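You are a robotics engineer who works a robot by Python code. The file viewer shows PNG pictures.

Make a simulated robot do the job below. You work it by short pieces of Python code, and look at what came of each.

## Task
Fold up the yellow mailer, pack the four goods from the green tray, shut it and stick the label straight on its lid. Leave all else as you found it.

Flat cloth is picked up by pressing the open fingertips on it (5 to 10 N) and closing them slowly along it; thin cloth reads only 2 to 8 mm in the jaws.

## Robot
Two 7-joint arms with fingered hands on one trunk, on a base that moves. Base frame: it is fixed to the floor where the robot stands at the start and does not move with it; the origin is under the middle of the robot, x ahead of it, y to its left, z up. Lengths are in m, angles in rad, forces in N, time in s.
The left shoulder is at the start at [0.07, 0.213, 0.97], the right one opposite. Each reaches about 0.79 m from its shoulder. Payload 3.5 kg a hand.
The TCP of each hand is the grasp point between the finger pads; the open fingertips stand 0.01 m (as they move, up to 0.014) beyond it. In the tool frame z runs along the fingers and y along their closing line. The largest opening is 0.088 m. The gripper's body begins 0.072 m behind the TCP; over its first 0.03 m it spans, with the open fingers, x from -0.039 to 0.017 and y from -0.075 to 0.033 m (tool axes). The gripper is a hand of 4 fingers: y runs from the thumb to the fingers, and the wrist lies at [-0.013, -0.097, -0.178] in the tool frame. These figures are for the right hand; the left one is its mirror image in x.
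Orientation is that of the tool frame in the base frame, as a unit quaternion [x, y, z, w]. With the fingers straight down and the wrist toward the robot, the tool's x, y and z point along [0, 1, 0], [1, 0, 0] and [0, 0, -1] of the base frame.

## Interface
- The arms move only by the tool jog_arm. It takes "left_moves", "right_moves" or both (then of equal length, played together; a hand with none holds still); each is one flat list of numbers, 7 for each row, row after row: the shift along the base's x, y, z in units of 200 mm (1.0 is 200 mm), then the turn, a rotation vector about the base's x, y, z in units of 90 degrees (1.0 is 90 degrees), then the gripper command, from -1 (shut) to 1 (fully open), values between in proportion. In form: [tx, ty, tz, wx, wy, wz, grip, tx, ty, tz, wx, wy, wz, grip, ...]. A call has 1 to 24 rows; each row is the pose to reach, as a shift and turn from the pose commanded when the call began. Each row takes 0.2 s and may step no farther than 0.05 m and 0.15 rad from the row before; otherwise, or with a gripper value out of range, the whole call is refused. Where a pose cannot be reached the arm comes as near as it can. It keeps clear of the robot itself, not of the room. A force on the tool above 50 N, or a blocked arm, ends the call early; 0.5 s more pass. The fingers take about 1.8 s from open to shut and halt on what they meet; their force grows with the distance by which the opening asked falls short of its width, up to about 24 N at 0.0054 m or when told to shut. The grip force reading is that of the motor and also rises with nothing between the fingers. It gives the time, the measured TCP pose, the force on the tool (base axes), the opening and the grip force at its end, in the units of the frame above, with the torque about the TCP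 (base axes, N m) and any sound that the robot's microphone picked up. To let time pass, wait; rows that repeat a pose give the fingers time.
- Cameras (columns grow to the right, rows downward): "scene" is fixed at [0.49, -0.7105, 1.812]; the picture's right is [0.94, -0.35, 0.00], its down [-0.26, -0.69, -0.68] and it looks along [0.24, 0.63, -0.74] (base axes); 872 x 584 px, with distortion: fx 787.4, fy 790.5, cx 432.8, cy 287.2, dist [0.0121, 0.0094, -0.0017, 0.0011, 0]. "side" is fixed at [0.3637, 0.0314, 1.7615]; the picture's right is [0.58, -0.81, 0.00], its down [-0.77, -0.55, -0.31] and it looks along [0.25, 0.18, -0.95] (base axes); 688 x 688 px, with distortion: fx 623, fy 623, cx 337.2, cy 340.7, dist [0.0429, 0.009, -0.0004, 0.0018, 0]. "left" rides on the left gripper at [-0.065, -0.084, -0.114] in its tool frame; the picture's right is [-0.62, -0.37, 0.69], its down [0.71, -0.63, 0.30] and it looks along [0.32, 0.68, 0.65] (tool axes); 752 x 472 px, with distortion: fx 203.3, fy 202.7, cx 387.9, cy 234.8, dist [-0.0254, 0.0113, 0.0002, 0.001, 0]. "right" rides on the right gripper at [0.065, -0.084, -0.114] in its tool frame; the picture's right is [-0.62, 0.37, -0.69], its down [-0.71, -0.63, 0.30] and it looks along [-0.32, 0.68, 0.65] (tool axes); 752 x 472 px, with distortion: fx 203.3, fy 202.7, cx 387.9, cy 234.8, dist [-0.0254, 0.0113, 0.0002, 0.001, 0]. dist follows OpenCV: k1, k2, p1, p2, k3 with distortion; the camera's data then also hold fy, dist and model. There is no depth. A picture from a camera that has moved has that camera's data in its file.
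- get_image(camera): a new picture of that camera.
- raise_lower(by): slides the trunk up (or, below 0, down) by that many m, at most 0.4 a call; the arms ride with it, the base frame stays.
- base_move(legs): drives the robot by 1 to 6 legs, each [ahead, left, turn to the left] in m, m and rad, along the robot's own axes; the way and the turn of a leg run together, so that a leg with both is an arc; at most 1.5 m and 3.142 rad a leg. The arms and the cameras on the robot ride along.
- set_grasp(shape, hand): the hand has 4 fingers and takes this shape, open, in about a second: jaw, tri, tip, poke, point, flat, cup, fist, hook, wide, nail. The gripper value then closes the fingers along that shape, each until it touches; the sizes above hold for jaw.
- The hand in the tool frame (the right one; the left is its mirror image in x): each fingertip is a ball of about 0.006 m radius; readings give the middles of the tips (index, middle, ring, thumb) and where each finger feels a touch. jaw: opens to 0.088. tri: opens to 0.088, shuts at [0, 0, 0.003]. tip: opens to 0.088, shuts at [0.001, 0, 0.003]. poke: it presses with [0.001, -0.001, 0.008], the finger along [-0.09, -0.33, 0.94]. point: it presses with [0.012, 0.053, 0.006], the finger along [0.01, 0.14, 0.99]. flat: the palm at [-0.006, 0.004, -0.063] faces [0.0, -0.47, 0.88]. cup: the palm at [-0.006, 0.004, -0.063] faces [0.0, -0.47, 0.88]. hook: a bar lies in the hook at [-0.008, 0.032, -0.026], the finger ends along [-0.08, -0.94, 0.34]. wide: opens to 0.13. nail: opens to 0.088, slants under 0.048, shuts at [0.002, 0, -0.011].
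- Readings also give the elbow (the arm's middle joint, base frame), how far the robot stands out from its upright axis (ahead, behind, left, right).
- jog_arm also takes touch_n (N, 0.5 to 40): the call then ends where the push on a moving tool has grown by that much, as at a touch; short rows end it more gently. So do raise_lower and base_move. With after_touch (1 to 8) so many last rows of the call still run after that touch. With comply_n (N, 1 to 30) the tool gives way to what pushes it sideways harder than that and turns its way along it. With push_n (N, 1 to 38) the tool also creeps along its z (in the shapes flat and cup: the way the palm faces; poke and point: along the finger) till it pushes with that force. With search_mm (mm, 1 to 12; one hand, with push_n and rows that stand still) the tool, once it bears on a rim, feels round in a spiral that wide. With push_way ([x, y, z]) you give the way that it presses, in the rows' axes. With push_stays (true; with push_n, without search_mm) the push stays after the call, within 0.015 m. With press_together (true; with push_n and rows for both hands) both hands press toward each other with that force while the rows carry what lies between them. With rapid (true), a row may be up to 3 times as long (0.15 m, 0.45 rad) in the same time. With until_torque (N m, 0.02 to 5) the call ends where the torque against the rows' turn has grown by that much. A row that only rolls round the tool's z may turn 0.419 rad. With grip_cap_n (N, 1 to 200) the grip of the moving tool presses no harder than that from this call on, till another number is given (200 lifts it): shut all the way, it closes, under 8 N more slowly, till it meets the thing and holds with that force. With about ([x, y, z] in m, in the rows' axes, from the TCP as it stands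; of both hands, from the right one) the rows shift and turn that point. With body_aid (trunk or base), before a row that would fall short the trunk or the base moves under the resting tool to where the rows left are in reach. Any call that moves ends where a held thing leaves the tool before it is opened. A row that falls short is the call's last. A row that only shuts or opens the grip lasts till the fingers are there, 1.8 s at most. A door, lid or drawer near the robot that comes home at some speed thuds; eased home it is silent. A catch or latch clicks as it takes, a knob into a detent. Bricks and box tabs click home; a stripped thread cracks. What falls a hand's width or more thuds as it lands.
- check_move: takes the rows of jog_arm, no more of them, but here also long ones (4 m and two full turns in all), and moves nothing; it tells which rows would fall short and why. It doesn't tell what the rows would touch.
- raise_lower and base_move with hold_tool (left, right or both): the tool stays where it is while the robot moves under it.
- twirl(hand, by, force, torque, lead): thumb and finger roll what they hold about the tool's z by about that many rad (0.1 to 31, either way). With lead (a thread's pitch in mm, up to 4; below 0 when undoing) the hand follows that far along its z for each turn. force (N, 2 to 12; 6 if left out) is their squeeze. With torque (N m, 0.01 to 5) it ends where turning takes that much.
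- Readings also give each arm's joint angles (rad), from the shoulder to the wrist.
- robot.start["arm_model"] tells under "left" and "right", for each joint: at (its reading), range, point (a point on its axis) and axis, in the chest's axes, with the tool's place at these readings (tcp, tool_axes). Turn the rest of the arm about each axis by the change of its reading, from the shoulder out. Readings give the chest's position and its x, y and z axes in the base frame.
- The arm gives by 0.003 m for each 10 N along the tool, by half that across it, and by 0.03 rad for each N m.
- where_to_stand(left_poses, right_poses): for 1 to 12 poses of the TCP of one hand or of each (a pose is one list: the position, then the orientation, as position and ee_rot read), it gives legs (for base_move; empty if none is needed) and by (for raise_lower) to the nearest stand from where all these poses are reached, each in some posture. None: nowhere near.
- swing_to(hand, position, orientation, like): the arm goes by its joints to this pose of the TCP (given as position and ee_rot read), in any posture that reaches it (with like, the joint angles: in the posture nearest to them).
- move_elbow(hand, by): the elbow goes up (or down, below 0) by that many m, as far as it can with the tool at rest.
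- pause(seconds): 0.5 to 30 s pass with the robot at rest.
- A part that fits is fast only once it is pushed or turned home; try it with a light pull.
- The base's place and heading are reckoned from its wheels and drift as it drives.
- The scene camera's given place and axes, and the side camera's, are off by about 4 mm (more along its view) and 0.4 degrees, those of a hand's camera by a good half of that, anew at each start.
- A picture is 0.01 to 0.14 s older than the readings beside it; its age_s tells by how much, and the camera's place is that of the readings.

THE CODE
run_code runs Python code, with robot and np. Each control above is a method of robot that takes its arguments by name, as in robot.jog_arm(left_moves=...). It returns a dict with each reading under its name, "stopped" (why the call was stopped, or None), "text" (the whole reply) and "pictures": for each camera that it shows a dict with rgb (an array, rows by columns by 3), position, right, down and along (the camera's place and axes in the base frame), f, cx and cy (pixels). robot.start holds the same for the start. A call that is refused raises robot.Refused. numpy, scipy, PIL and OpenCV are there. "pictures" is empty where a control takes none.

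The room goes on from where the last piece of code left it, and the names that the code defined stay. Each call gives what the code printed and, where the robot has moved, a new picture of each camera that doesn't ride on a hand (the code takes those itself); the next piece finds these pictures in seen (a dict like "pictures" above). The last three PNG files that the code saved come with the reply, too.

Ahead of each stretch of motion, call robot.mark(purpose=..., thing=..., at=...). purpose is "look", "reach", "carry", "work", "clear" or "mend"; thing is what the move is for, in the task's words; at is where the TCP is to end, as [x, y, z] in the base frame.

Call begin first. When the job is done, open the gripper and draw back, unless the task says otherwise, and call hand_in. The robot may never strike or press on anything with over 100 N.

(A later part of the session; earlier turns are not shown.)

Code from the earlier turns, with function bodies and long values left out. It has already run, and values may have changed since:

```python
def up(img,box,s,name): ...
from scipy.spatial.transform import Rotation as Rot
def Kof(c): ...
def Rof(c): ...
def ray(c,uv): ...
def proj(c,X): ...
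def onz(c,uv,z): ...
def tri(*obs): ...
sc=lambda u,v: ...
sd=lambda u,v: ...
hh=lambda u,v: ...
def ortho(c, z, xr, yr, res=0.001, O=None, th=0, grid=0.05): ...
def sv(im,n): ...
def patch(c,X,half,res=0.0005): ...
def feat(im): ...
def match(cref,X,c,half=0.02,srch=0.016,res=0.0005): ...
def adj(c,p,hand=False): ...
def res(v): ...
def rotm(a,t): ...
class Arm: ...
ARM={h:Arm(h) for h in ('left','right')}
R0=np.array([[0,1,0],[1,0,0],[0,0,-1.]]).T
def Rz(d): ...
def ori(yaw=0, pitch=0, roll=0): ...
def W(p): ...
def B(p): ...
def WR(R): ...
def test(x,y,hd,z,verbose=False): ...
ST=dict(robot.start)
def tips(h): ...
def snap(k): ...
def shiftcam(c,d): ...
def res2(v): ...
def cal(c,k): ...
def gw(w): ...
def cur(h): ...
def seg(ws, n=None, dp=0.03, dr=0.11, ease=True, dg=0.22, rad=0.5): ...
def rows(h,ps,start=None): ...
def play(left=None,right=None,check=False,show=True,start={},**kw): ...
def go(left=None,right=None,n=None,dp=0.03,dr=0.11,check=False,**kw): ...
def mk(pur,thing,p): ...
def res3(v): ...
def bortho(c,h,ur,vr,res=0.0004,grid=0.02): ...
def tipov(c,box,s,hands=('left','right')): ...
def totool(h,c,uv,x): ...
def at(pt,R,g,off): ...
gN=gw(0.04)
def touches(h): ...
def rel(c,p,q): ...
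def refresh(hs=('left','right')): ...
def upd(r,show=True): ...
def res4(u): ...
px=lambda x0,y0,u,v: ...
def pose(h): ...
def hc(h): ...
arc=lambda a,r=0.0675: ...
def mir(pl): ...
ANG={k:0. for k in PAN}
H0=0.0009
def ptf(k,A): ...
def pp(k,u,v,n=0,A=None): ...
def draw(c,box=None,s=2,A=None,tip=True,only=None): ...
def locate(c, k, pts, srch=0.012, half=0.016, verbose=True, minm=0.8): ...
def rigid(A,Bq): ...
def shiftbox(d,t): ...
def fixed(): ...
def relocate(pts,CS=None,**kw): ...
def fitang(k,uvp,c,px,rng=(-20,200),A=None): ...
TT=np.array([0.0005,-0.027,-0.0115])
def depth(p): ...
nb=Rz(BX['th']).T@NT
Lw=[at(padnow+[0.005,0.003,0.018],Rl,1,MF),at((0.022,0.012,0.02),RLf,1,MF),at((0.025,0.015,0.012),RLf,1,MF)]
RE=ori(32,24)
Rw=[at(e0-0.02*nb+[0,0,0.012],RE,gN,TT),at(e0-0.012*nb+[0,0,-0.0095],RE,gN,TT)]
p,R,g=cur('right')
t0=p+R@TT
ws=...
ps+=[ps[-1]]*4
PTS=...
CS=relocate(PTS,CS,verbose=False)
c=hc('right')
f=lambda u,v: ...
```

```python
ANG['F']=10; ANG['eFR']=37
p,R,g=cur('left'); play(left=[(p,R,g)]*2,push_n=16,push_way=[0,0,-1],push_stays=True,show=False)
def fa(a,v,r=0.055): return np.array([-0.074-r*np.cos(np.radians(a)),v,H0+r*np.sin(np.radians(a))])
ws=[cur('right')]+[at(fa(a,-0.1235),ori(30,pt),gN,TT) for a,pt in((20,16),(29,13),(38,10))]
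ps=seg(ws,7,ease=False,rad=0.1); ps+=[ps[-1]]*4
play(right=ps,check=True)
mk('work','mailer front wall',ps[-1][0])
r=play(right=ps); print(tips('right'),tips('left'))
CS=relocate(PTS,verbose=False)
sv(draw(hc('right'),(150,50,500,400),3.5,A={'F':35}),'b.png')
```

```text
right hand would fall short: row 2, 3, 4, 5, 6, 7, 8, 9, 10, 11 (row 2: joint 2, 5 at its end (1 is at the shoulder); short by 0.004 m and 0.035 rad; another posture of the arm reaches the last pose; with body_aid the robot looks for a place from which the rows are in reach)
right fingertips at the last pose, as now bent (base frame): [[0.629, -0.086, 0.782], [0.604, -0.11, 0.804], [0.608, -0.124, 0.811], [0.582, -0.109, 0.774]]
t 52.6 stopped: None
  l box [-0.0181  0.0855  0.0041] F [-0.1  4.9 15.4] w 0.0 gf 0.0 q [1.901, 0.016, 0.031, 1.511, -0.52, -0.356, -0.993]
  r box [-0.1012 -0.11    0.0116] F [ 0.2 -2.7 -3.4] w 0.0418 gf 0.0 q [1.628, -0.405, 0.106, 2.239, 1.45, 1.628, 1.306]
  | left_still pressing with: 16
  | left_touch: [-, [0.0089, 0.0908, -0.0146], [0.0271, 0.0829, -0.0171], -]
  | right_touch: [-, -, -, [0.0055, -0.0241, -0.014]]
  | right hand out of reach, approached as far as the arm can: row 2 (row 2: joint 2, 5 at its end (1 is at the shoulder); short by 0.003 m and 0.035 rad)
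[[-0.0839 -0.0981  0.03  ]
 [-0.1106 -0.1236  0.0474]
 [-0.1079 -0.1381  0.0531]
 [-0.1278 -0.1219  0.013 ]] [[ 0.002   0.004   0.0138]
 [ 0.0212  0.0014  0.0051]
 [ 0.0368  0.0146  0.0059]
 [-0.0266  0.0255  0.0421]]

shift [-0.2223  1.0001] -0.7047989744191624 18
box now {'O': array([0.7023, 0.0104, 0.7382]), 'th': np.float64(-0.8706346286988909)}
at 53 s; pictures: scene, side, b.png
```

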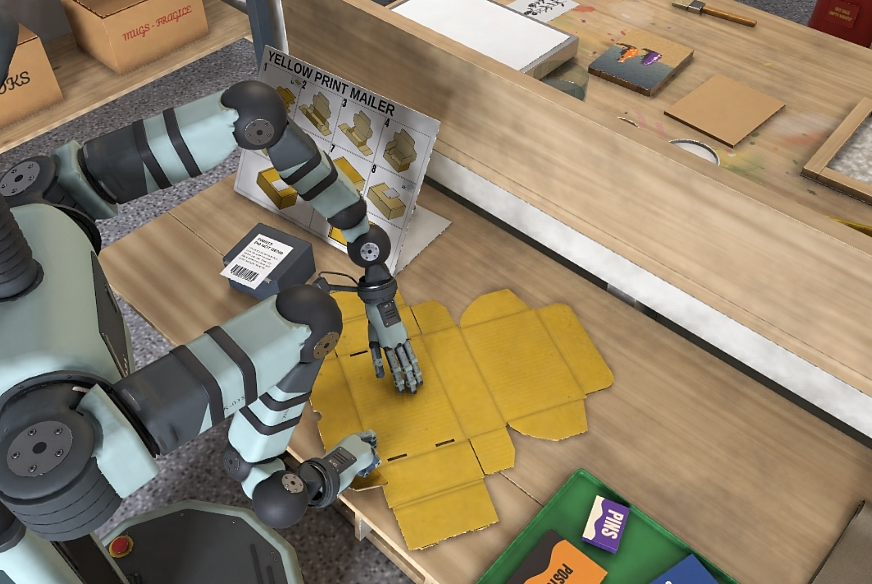

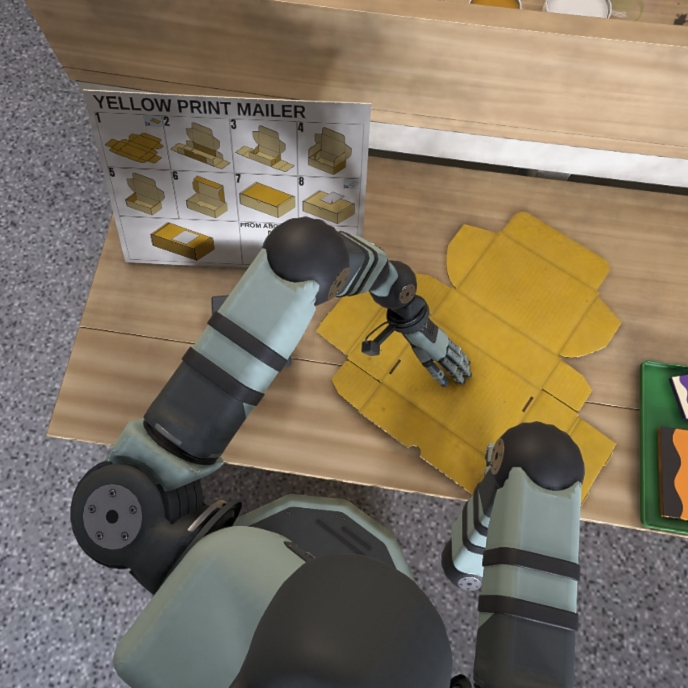

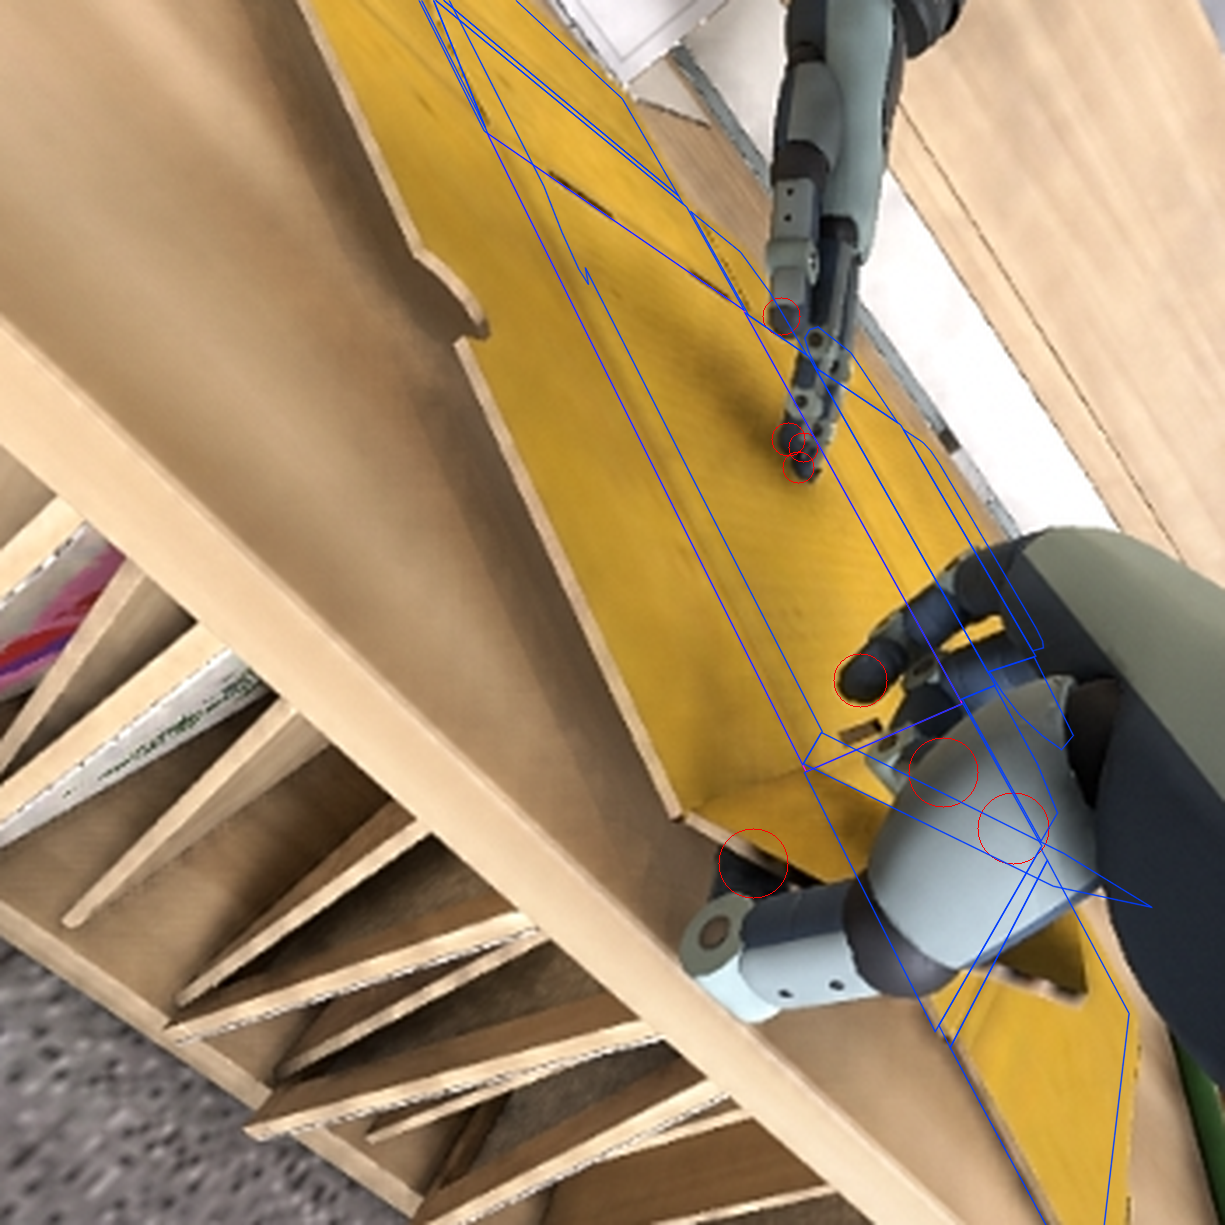

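```python
def tochest(p,R):
    Rc=np.array(ST['chest axes']).T; return Rc.T@(W(p)-np.array(ST['chest position'])),Rc.T@WR(R)
def manifold(h,p,R,dz=0,n=40,seed=0):
    A=ARM[h]; pc,Rc=tochest(p,R); pc=pc-[0,0,dz]; rs=np.random.RandomState(seed); out=[]
    for i in range(n):
        q=rs.uniform(A.rng[:,0],A.rng[:,1])
        for it in range(40):
            t,Rr,ps,ax=A.fk(q); e=np.r_[pc-t,0.3*Rot.from_matrix(Rc@Rr.T).as_rotvec()]
            if np.linalg.norm(e)<1e-4: break
            J=np.vstack([np.cross(ax,t-ps).T,0.3*ax.T]); dq=J.T@np.linalg.solve(J@J.T+1e-4*np.eye(6),e); dq*=min(1,0.5/np.abs(dq).max()); q=np.clip(q+dq,A.rng[:,0],A.rng[:,1])
        if np.linalg.norm(e)<1e-3: out.append(np.r_[q,ps[3]])
    out=np.array(out); return out[np.argsort(out[:,1])] if len(out) else out
p,R,g=cur('right')
print(manifold('right',p,R,n=80).round(2)[::2])
print(manifold('right',*at(fa(38,-0.1235),ori(30,10),gN,TT)[:2],n=60).round(2)[::2]); print(ST['right_elbow'],ST['chest position'])
```

```text
[[ 1.62  0.13 -0.1   2.22 -1.47  0.97 -1.79  0.36 -0.25 -0.01]
 [ 1.62  0.13 -0.1   2.22 -1.47  0.97 -1.79  0.36 -0.25 -0.01]
 [ 1.62  0.13 -0.1   2.22 -1.47  0.97 -1.79  0.36 -0.25 -0.01]
 [ 1.57  0.52  0.23  2.25 -1.09  0.87 -1.92  0.33 -0.35 -0.03]
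 [ 1.45  0.74  0.49  2.26 -0.87  0.83 -2.01  0.29 -0.4  -0.05]
 [ 1.42  0.77  0.53  2.26 -0.83  0.82 -2.03  0.28 -0.41 -0.06]
 [ 1.38  0.81  0.59  2.26 -0.79  0.82 -2.04  0.28 -0.41 -0.06]
 [ 1.32  0.86  0.7   2.27 -0.72  0.81 -2.07  0.26 -0.42 -0.07]
 [ 0.04  0.89  2.33  2.28 -0.    0.75 -2.4   0.1  -0.43 -0.2 ]
 [ 0.13  0.94  2.21  2.28 -0.07  0.75 -2.37  0.11 -0.44 -0.19]
 [ 0.43  1.02  1.82  2.28 -0.24  0.76 -2.29  0.15 -0.45 -0.16]
 [ 0.48  1.03  1.76  2.28 -0.26  0.76 -2.28  0.15 -0.45 -0.15]
 [ 0.72  1.03  1.47  2.28 -0.37  0.77 -2.23  0.18 -0.45 -0.13]
 [ 2.97  2.44 -0.49  2.28  0.22  0.76 -2.5   0.05 -0.39 -0.24]]
[[ 1.92 -0.4  -0.32  2.28 -1.04  1.03 -0.79  0.34 -0.11  0.07]
 [ 1.92 -0.4  -0.32  2.28 -1.04  1.03 -0.79  0.34 -0.11  0.07]
 [ 1.95 -0.04 -0.05  2.29 -0.76  0.98 -0.97  0.35 -0.2   0.08]
 [ 1.93  0.21  0.13  2.3  -0.56  0.95 -1.1   0.35 -0.27  0.07]
 [ 1.69  0.71  0.6   2.3  -0.15  0.91 -1.36  0.3  -0.39  0.01]
 [ 0.15  0.74  2.57  2.29  0.71  0.97 -1.92  0.13 -0.4  -0.22]
 [ 0.15  0.74  2.57  2.29  0.71  0.97 -1.92  0.13 -0.4  -0.22]
 [ 1.67  0.74  0.64  2.31 -0.12  0.91 -1.38  0.3  -0.4  -0.  ]
 [ 1.46  0.88  0.93  2.31  0.03  0.91 -1.48  0.27 -0.43 -0.04]
 [ 0.49  0.93  2.12  2.3   0.48  0.94 -1.77  0.17 -0.43 -0.17]
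 [ 1.24  0.96  1.21  2.3   0.15  0.91 -1.56  0.25 -0.44 -0.07]
 [ 0.78  0.99  1.75  2.3   0.35  0.93 -1.68  0.2  -0.44 -0.13]]
[0.5565, -0.0934, 1.0999] [0.2164, 0.0001, 1.1117]
at 53 s; pictures: none, as the robot has not moved
```

```python
_play=play
def short(left=None,right=None):
    a={}; n=max(len(x) for x in(left,right) if x)
    for h,ps in(('left',left),('right',right)):
        if ps: a[h+'_moves']=rows(h,list(ps)+[ps[-1]]*(n-len(ps)))
    t=robot.check_move(**a)['text']
    return None if t.startswith('every row is in reach') else '\n'.join(l for l in t.split('\n') if 'fingertips' not in l)
def play(left=None,right=None,check=False,force=False,**kw):
    s=short(left,right)
    if check: print(s or 'in reach'); return
    if s and not force: raise RuntimeError(s)
    return _play(left=left,right=right,**kw)
def eul(R):
    M=R@R0.T; a=Rot.from_matrix(M).as_euler('ZXY',degrees=True); return np.round([a[0],-a[2],a[1]],1)
print(eul(cur('right')[1]))
for o1,o2,o3 in [((15,18),(5,14),(0,10)),((20,20),(10,18),(0,15)),((20,20,-5),(10,16,-10),(5,10,-12)),((25,20,-8),(20,16,-15),(15,10,-20)),((35,20),(40,18),(45,16))]:
    ws=[cur('right')]+[at(fa(a,-0.1225),ori(*o),gN,TT) for a,o in((20,o1),(29,o2),(38,o3))]
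    ps=seg(ws,8,ease=False,rad=0.1); print(o1,o2,o3,short(right=ps))
```

```text
[31.7 18.6 -0.2]
(15, 18) (5, 14) (0, 10) None
(20, 20) (10, 18) (0, 15) None
(20, 20, -5) (10, 16, -10) (5, 10, -12) None
(25, 20, -8) (20, 16, -15) (15, 10, -20) None
(35, 20) (40, 18) (45, 16) right hand would fall short: row 4, 5, 6, 7, 8 (row 4: joint 2, 5 at its end (1 is at the shoulder); short by 0.004 m and 0.035 rad; another posture of the arm reaches the last pose; with body_aid the robot looks for a place from which the rows are in reach)
at 53 s; pictures: scene, side
```

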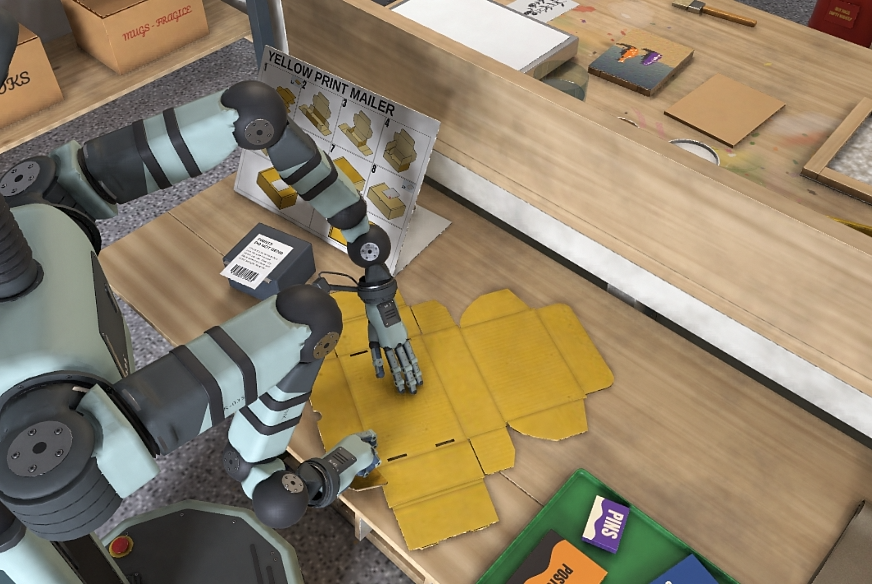

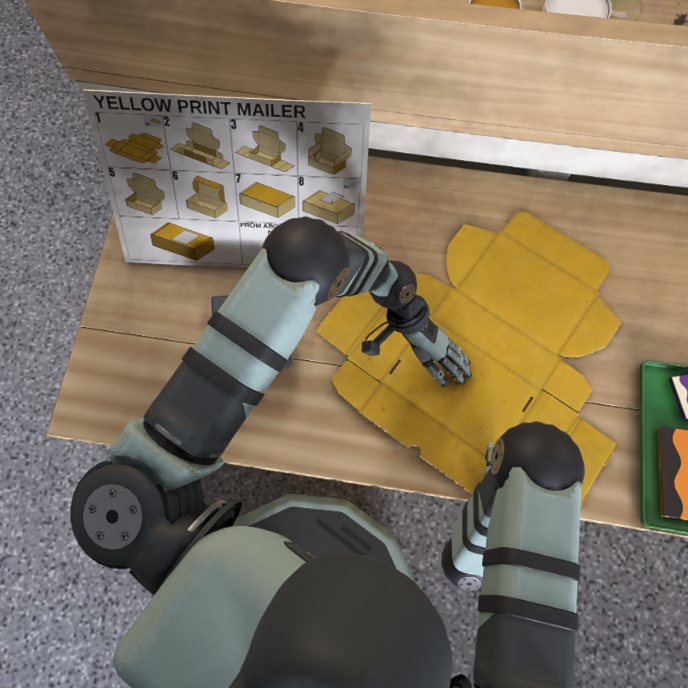

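```python
ws=[cur('right')]+[at(fa(a,-0.1225),ori(*o),gN,TT) for a,o in((20,(15,18)),(29,(5,14)),(38,(0,10)))]
ps=seg(ws,9,ease=False,rad=0.1); ps+=[ps[-1]]*4
mk('work','mailer front wall',ps[-1][0])
r=play(right=ps); print(tips('right'),tips('left'))
CS=relocate(PTS,verbose=False)
sv(draw(hc('right'),(150,50,500,400),3.5,A={'F':33}),'b.png');sv(draw(CS['scene'],(280,270,640,570),4,A={'F':33}),'a.png')
```

```text
t 55.7 stopped: None
  l box [-0.0163  0.081   0.0084] F [ 4.5  3.1 17.4] w 0.0 gf 0.1 q [1.911, 0.021, 0.033, 1.515, -0.525, -0.353, -0.991]
  r box [-0.0915 -0.126   0.0297] F [-4.1 -3.4 -4. ] w 0.0416 gf 0.2 q [0.485, 0.761, 2.082, 2.33, 0.597, 1.525, -1.33]
  | left_mean force: [2.87, 4.4, 17.06]
  | left_still pressing with: 16
  | left_touch: [-, [0.0096, 0.0909, -0.0151], [0.0284, 0.0822, -0.0158], -]
  | right_mean force: [-3.94, -2.24, -4.11]
  | right_touch: [-, -, [-0.0252, -0.0051, -0.0286], [0.0056, -0.0244, -0.0152]]
[[-0.0681 -0.1248  0.0446]
 [-0.1011 -0.1326  0.0673]
 [-0.1053 -0.1471  0.0749]
 [-0.1205 -0.1225  0.0376]] [[ 0.0053  0.0001  0.0189]
 [ 0.025  -0.0016  0.011 ]
 [ 0.0403  0.0131  0.0097]
 [-0.024   0.0212  0.0468]]

shift [4.4106 0.0343] -0.8756122550889169 18
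box now {'O': array([0.7067, 0.0104, 0.7382]), 'th': np.float64(-1.7462468837878078)}
at 56 s; pictures: scene, side, b.png, a.png
```

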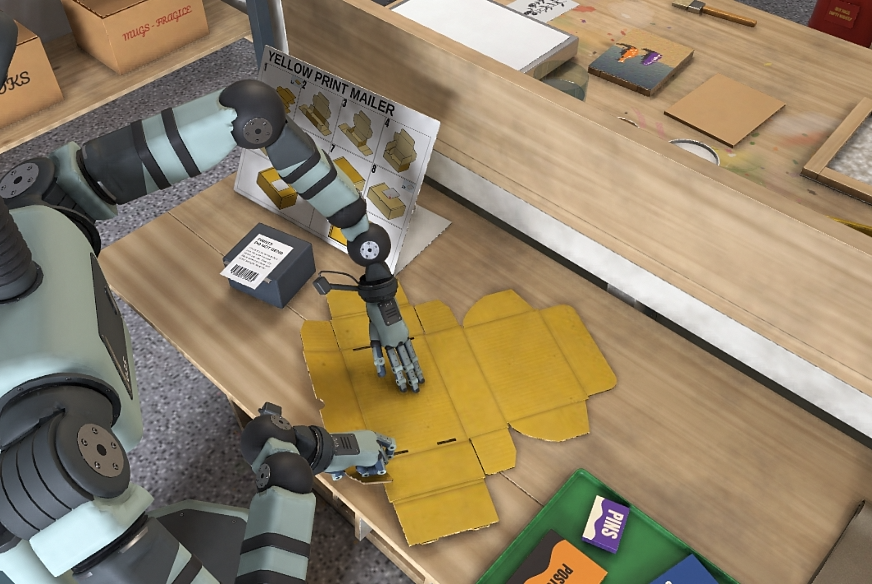

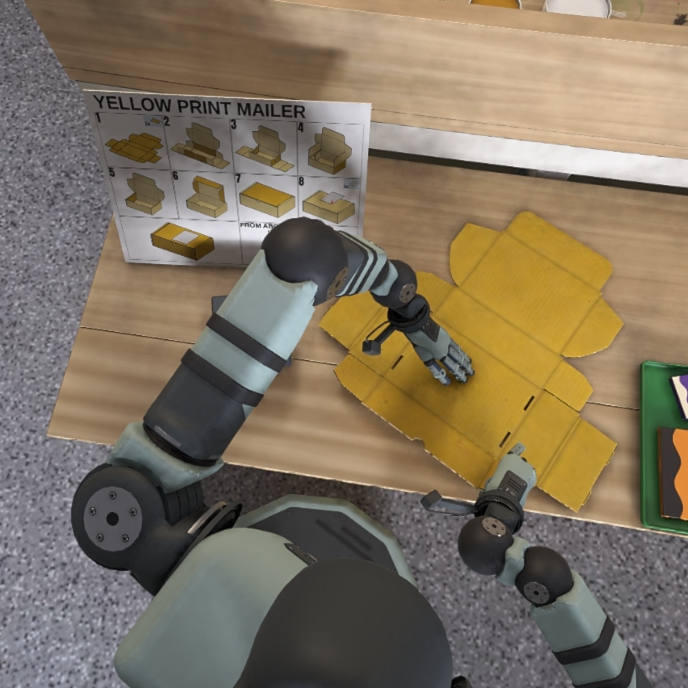

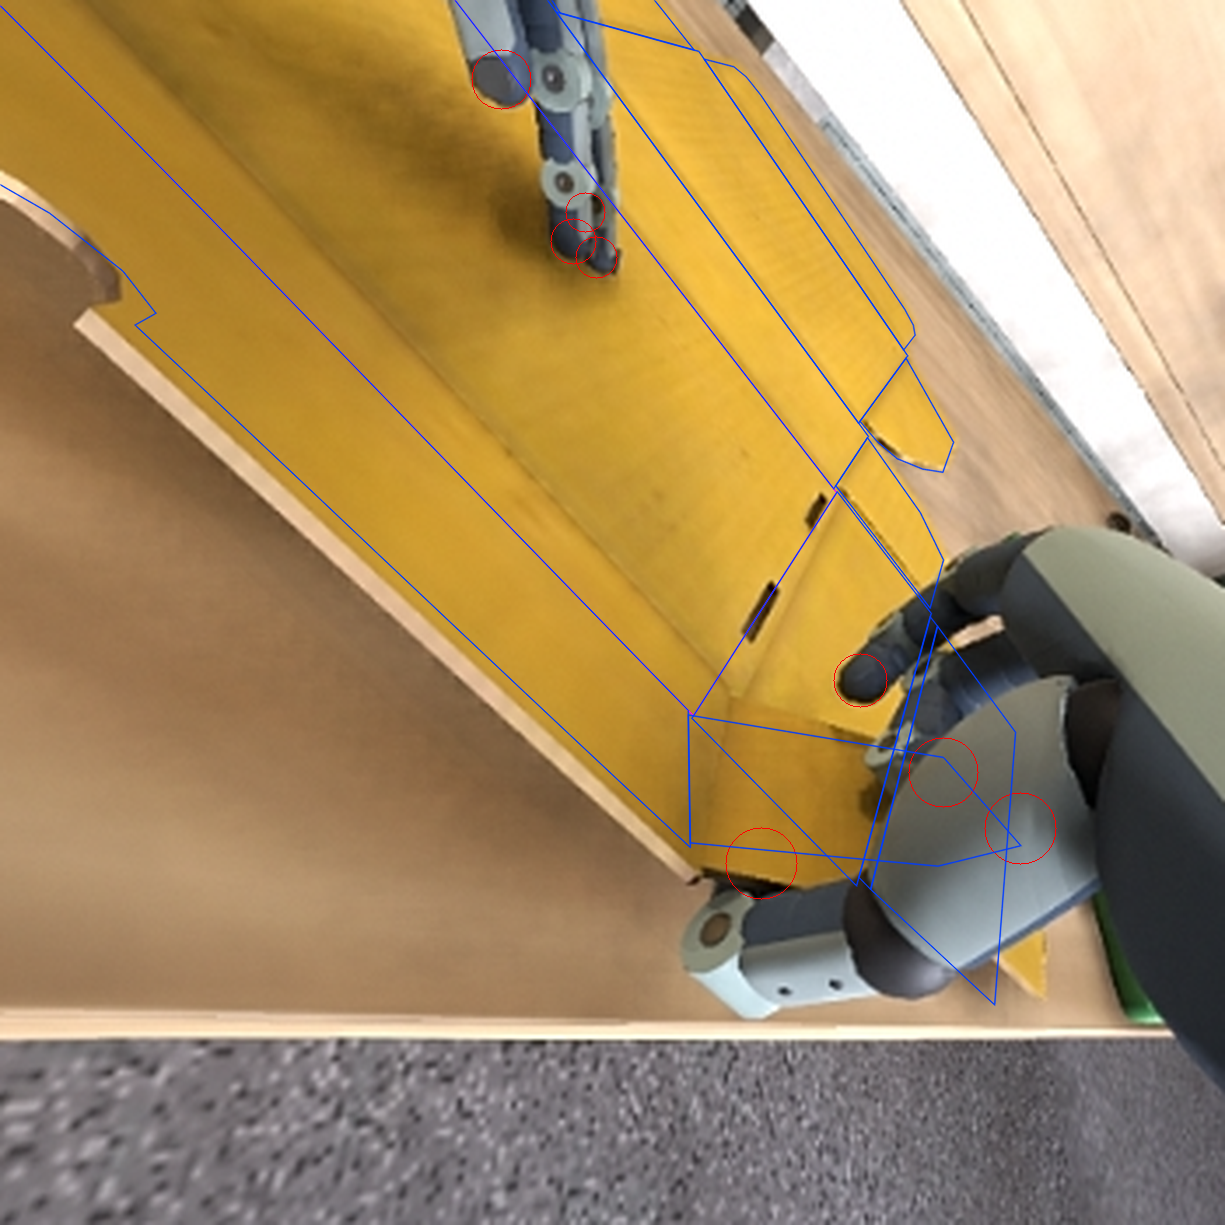

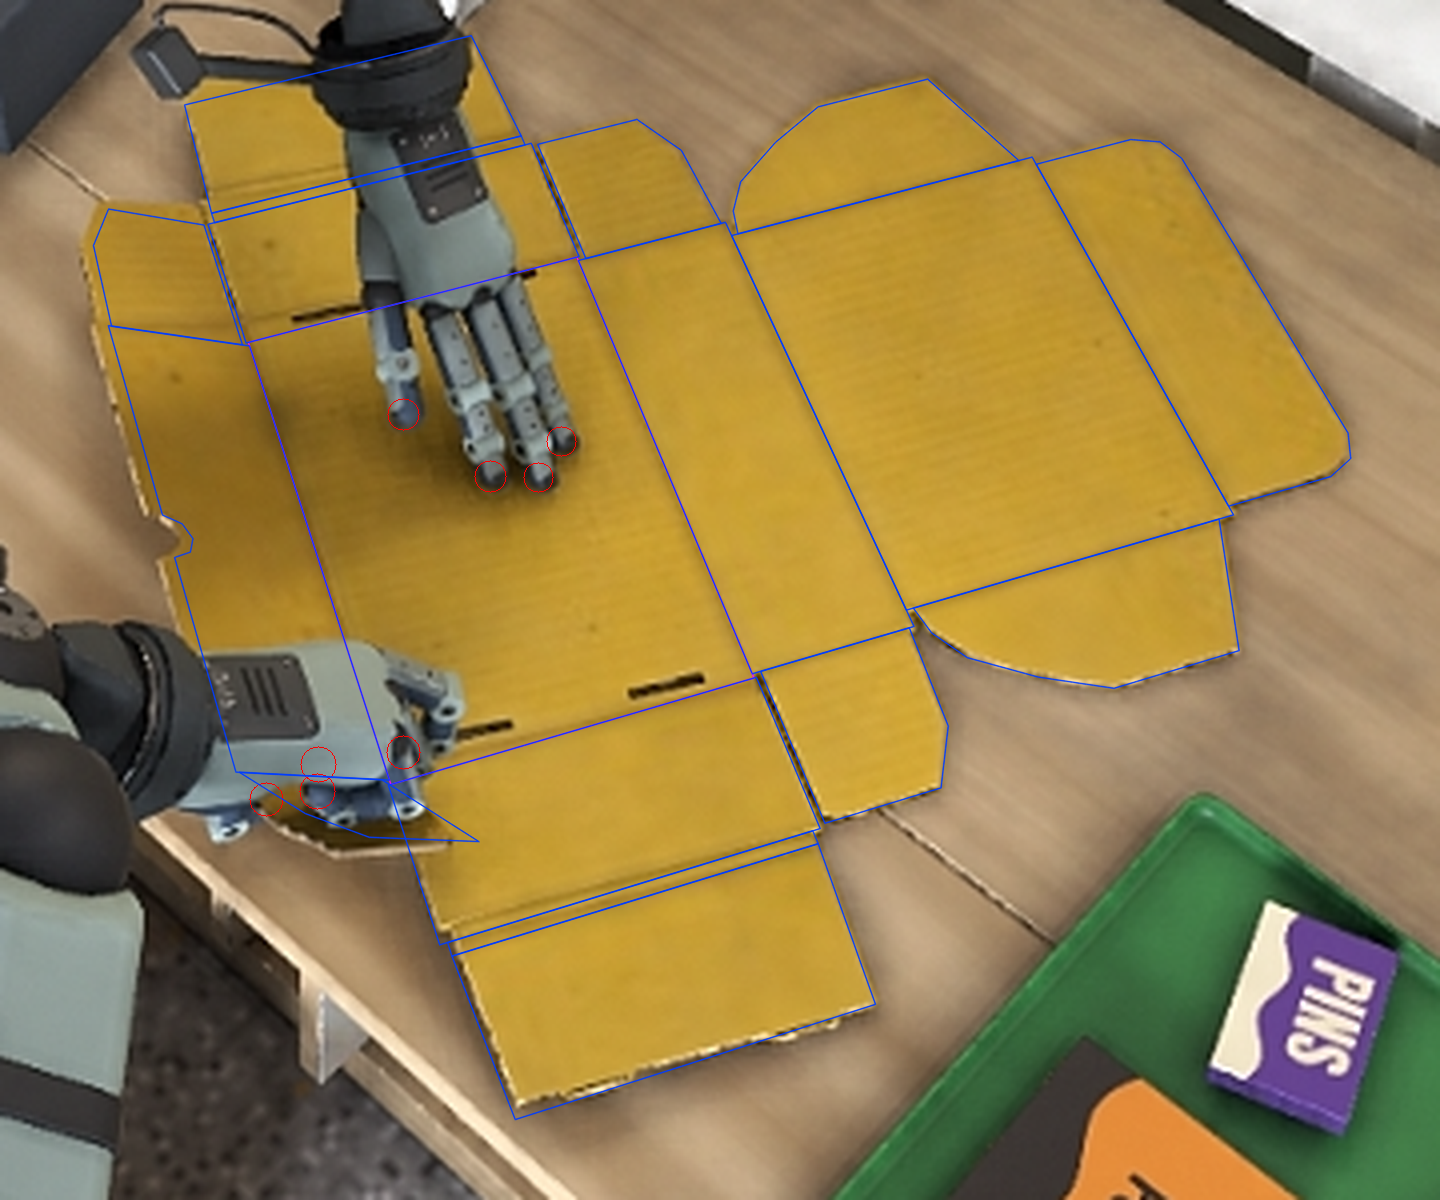

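```python
c=hc('right'); cs_=CS['scene']
print('notch',tri((c,f(88,310)),(cs_,(280+165/4-.5,270+560/4-.5)))); X=tri((c,f(88,310)),(cs_,(280+165/4-.5,270+560/4-.5)))[0]; print(B(X))
ws=[cur('right'),at(fa(22,-0.1235,0.056),ori(0,10),gN,TT),at(fa(11,-0.122,0.058),ori(0,12),gN,TT)]
ps=seg(ws,4); ps+=[ps[-1]]*2
r=play(right=ps); print(tips('right'),tips('left'))
CS=relocate(PTS,verbose=False)
sv(draw(hc('right'),(100,50,500,400),3.2,A={'F':15}),'b.png');sv(draw(CS['scene'],(280,270,640,570),4,A={'F':15}),'a.png')
```

```text
notch (array([0.5719, 0.0051, 0.7762]), [0.0012, 0.0012])
[-0.1346 -0.0094  0.038 ]
t 57.5 stopped: None
  l box [-0.0239  0.0805  0.0052] F [ 2.6  3.7 14.9] w 0.0 gf 0.0 q [1.908, 0.016, 0.033, 1.515, -0.518, -0.354, -0.988]
  r box [-0.1017 -0.1219  0.0069] F [-1.6 -3.3 -2.9] w 0.0416 gf 0.0 q [0.794, 0.745, 1.689, 2.279, 0.798, 1.543, -0.84]
  | left_mean force: [3.24, 2.87, 14.24]
  | left_still pressing with: 16
  | left_touch: [-, [0.0091, 0.0897, -0.0137], [0.0283, 0.0826, -0.0158], -]
  | right_mean force: [-2.66, -4.16, -2.21]
  | right_touch: [-, -, [-0.0253, -0.0035, -0.0278], [0.0047, -0.0256, -0.0157]]
[[-0.0787 -0.1207  0.0226]
 [-0.1123 -0.129   0.0442]
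 [-0.117  -0.1439  0.0505]
 [-0.1296 -0.1186  0.0126]] [[-0.0011 -0.0002  0.0149]
 [ 0.0177 -0.0011  0.0046]
 [ 0.0325  0.012   0.0056]
 [-0.0305  0.0203  0.0432]]

shift [-1.906   2.4863] -0.9723128174506575 18
box now {'O': array([0.7049, 0.0129, 0.7382]), 'th': np.float64(-2.7185597012384655)}
at 57 s; pictures: scene, side, b.png, a.png
```

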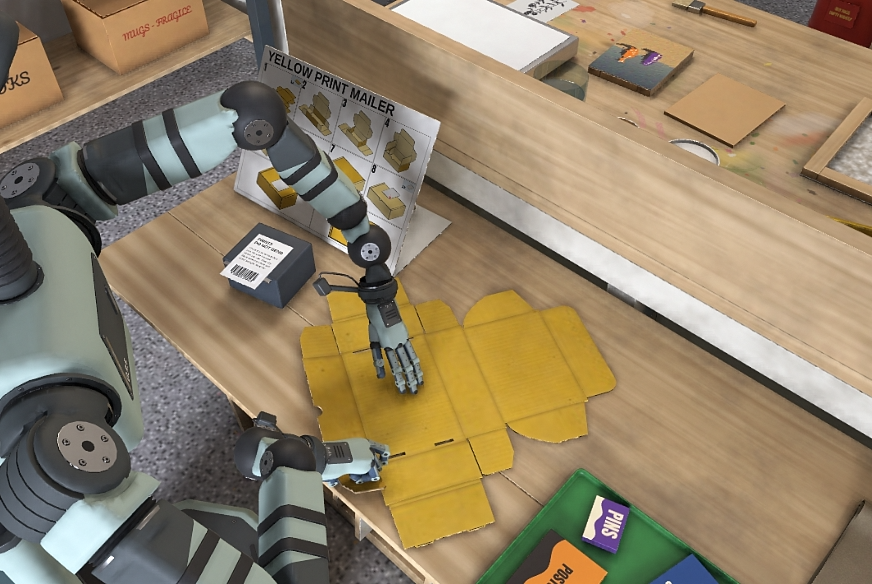

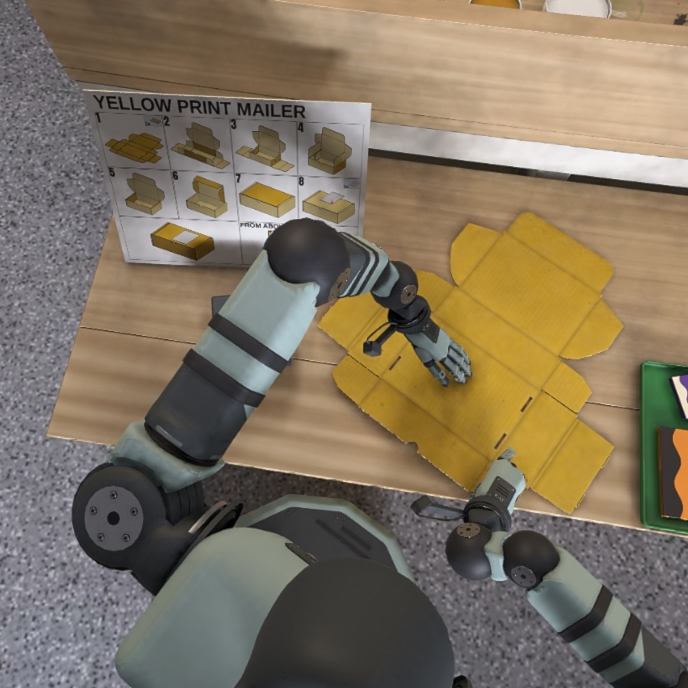

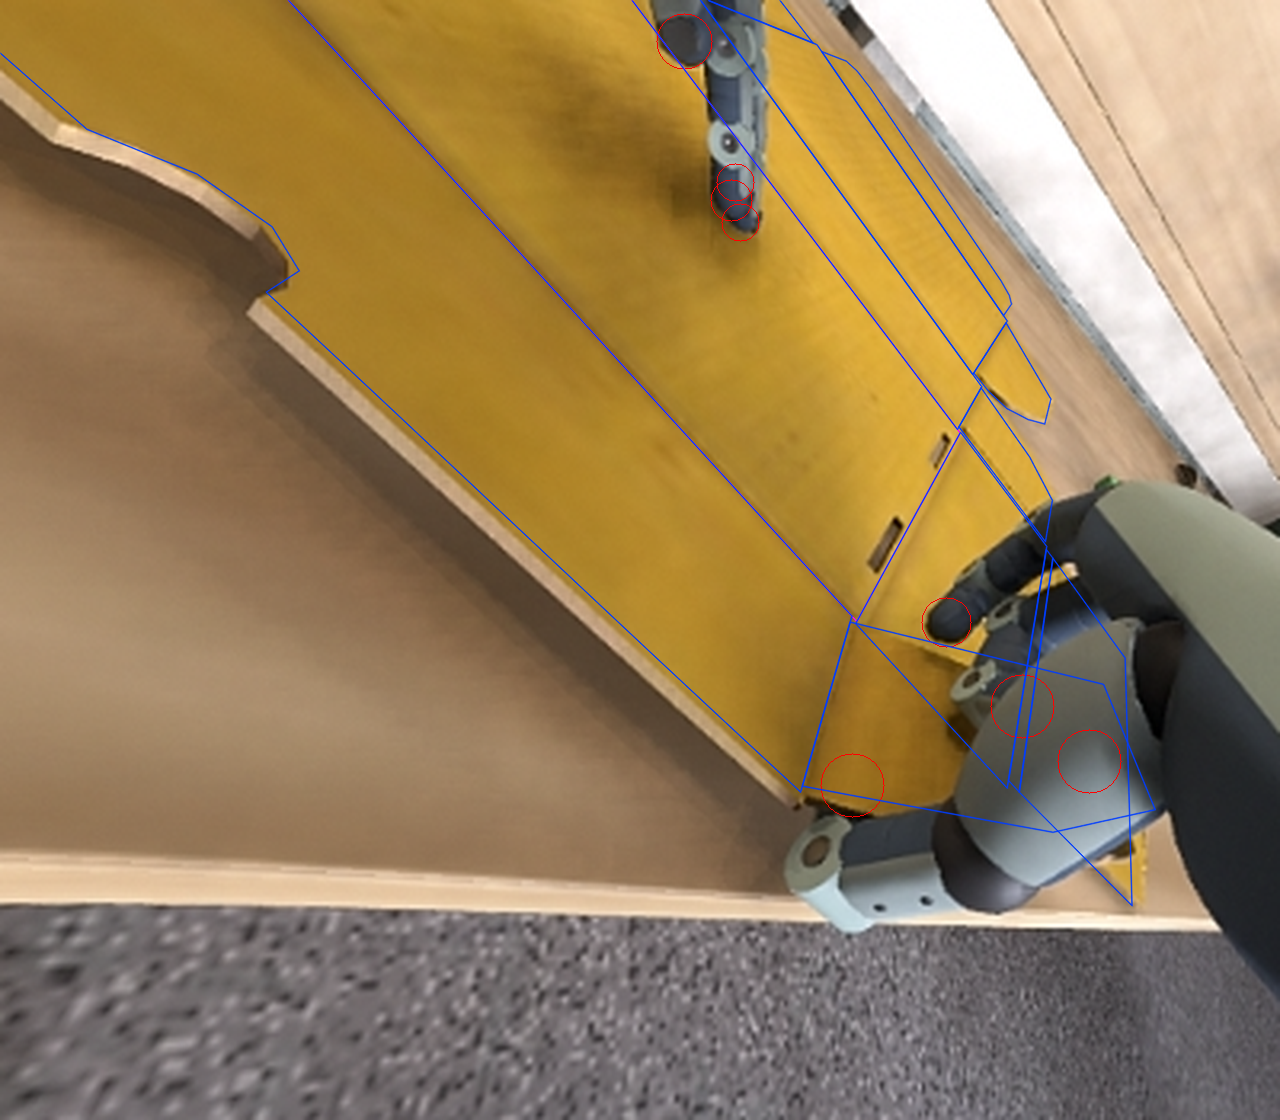

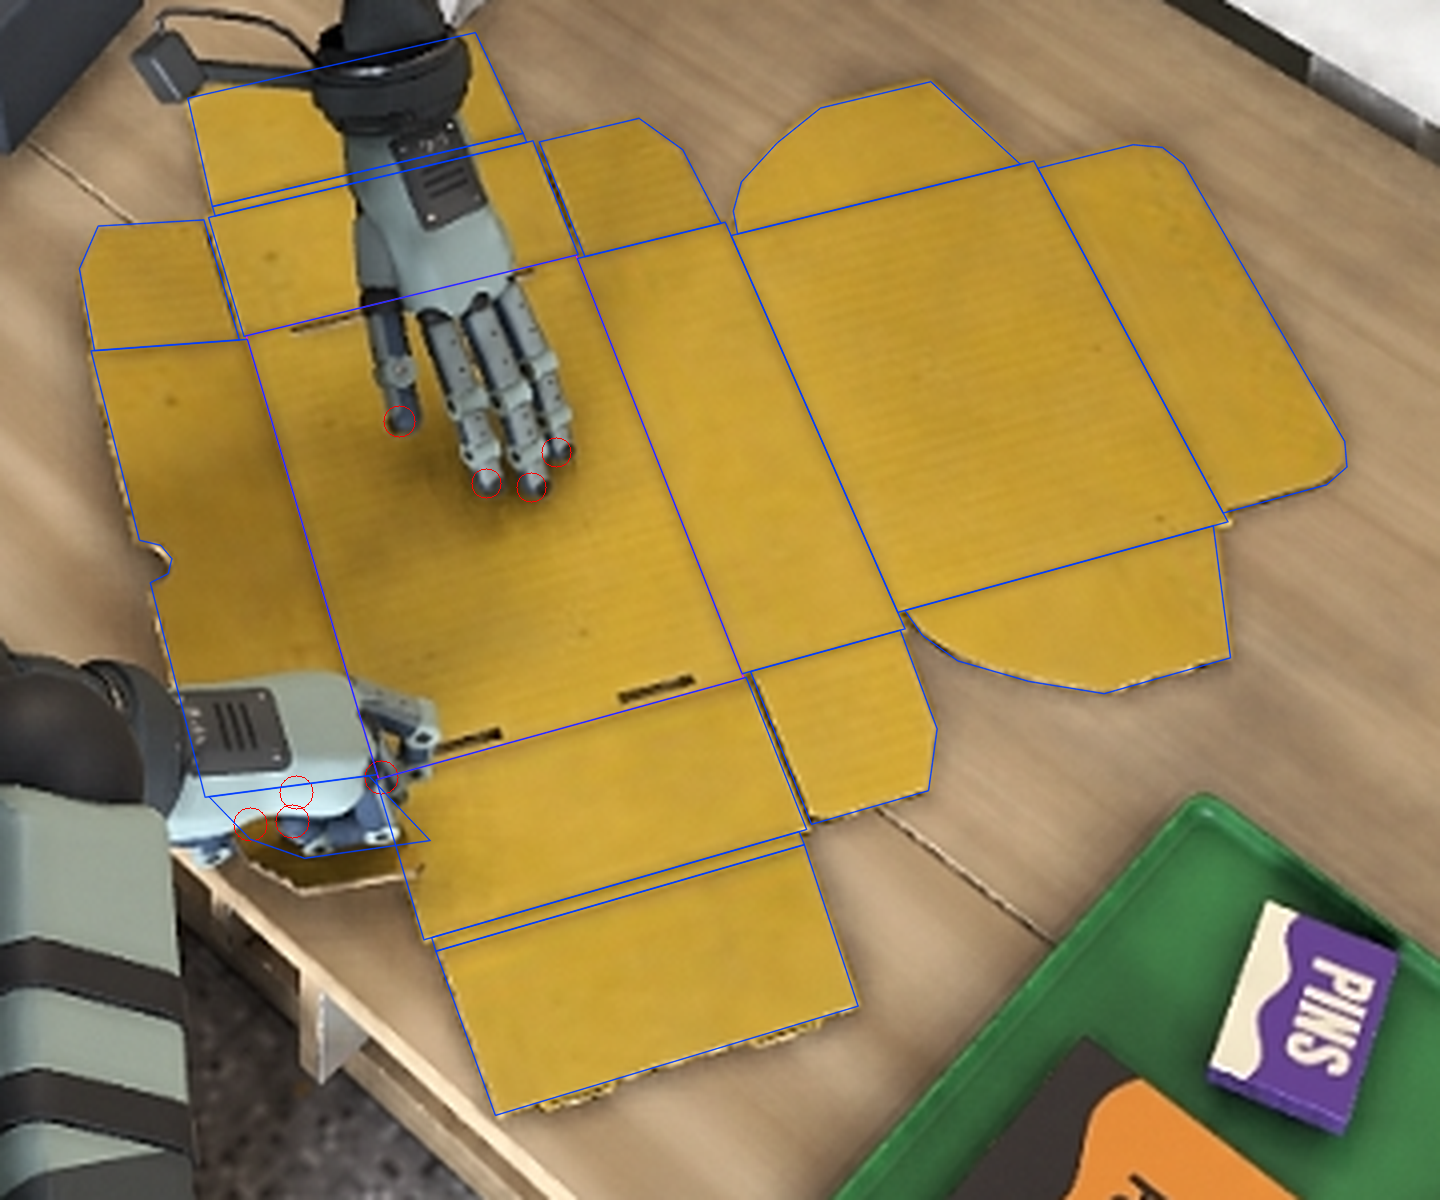

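```python
p,R,g=cur('left'); Lp=[(p+[0,0,-0.001],R,g)]
print(tips('right')[3])
ws=[cur('right')]+[at(fa(a,-0.1255,0.056),ori(*o),gN,TT) for a,o in((25,(3,11)),(40,(5,8)),(53,(5,4)),(66,(5,0)))]
ps=seg(ws,12,ease=False,rad=0.1); ps+=[ps[-1]]*4
mk('work','mailer front wall',ps[-1][0])
r=play(left=Lp,right=ps); print(tips('right'),tips('left'))
CS=relocate(PTS,verbose=False)
sv(draw(hc('right'),(100,50,500,400),3.2,A={'F':58}),'b.png');sv(draw(CS['scene'],(280,270,640,570),4,A={'F':58}),'a.png')
```

```text
[-0.1256 -0.1232  0.0126]
t 61.2 stopped: None
  l box [-0.0215  0.0778  0.0056] F [ 2.6  4.8 16.3] w 0.0 gf 0.0 q [1.902, 0.021, 0.033, 1.508, -0.525, -0.354, -0.991]
  r box [-0.0709 -0.1251  0.0365] F [-2.7 -3.5 -4.2] w 0.0416 gf 0.0 q [0.096, 0.398, 2.552, 2.257, -0.045, 1.574, -2.52]
  | left_mean force: [2.92, 3.91, 16.82]
  | left_touch: [-, [0.009, 0.09, -0.0136], [0.0278, 0.0844, -0.0171], -]
  | right_mean force: [-4.1, -3.39, -4.34]
  | right_touch: [-, -, [-0.0252, -0.0061, -0.03], [0.0058, -0.0238, -0.0149]]
[[-0.0454 -0.1216  0.0472]
 [-0.0732 -0.1323  0.0752]
 [-0.0741 -0.1467  0.0838]
 [-0.0976 -0.1233  0.0485]] [[ 0.0026 -0.0024  0.0159]
 [ 0.0228 -0.003   0.0069]
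 [ 0.038   0.0102  0.0091]
 [-0.0272  0.0178  0.044 ]]

shift [ 0.2454 -0.1134] 0.031428105362056966 19
box now {'O': array([0.7051, 0.0128, 0.7382]), 'th': np.float64(-2.6871315958764086)}
at 61 s; pictures: scene, side, b.png, a.png
```

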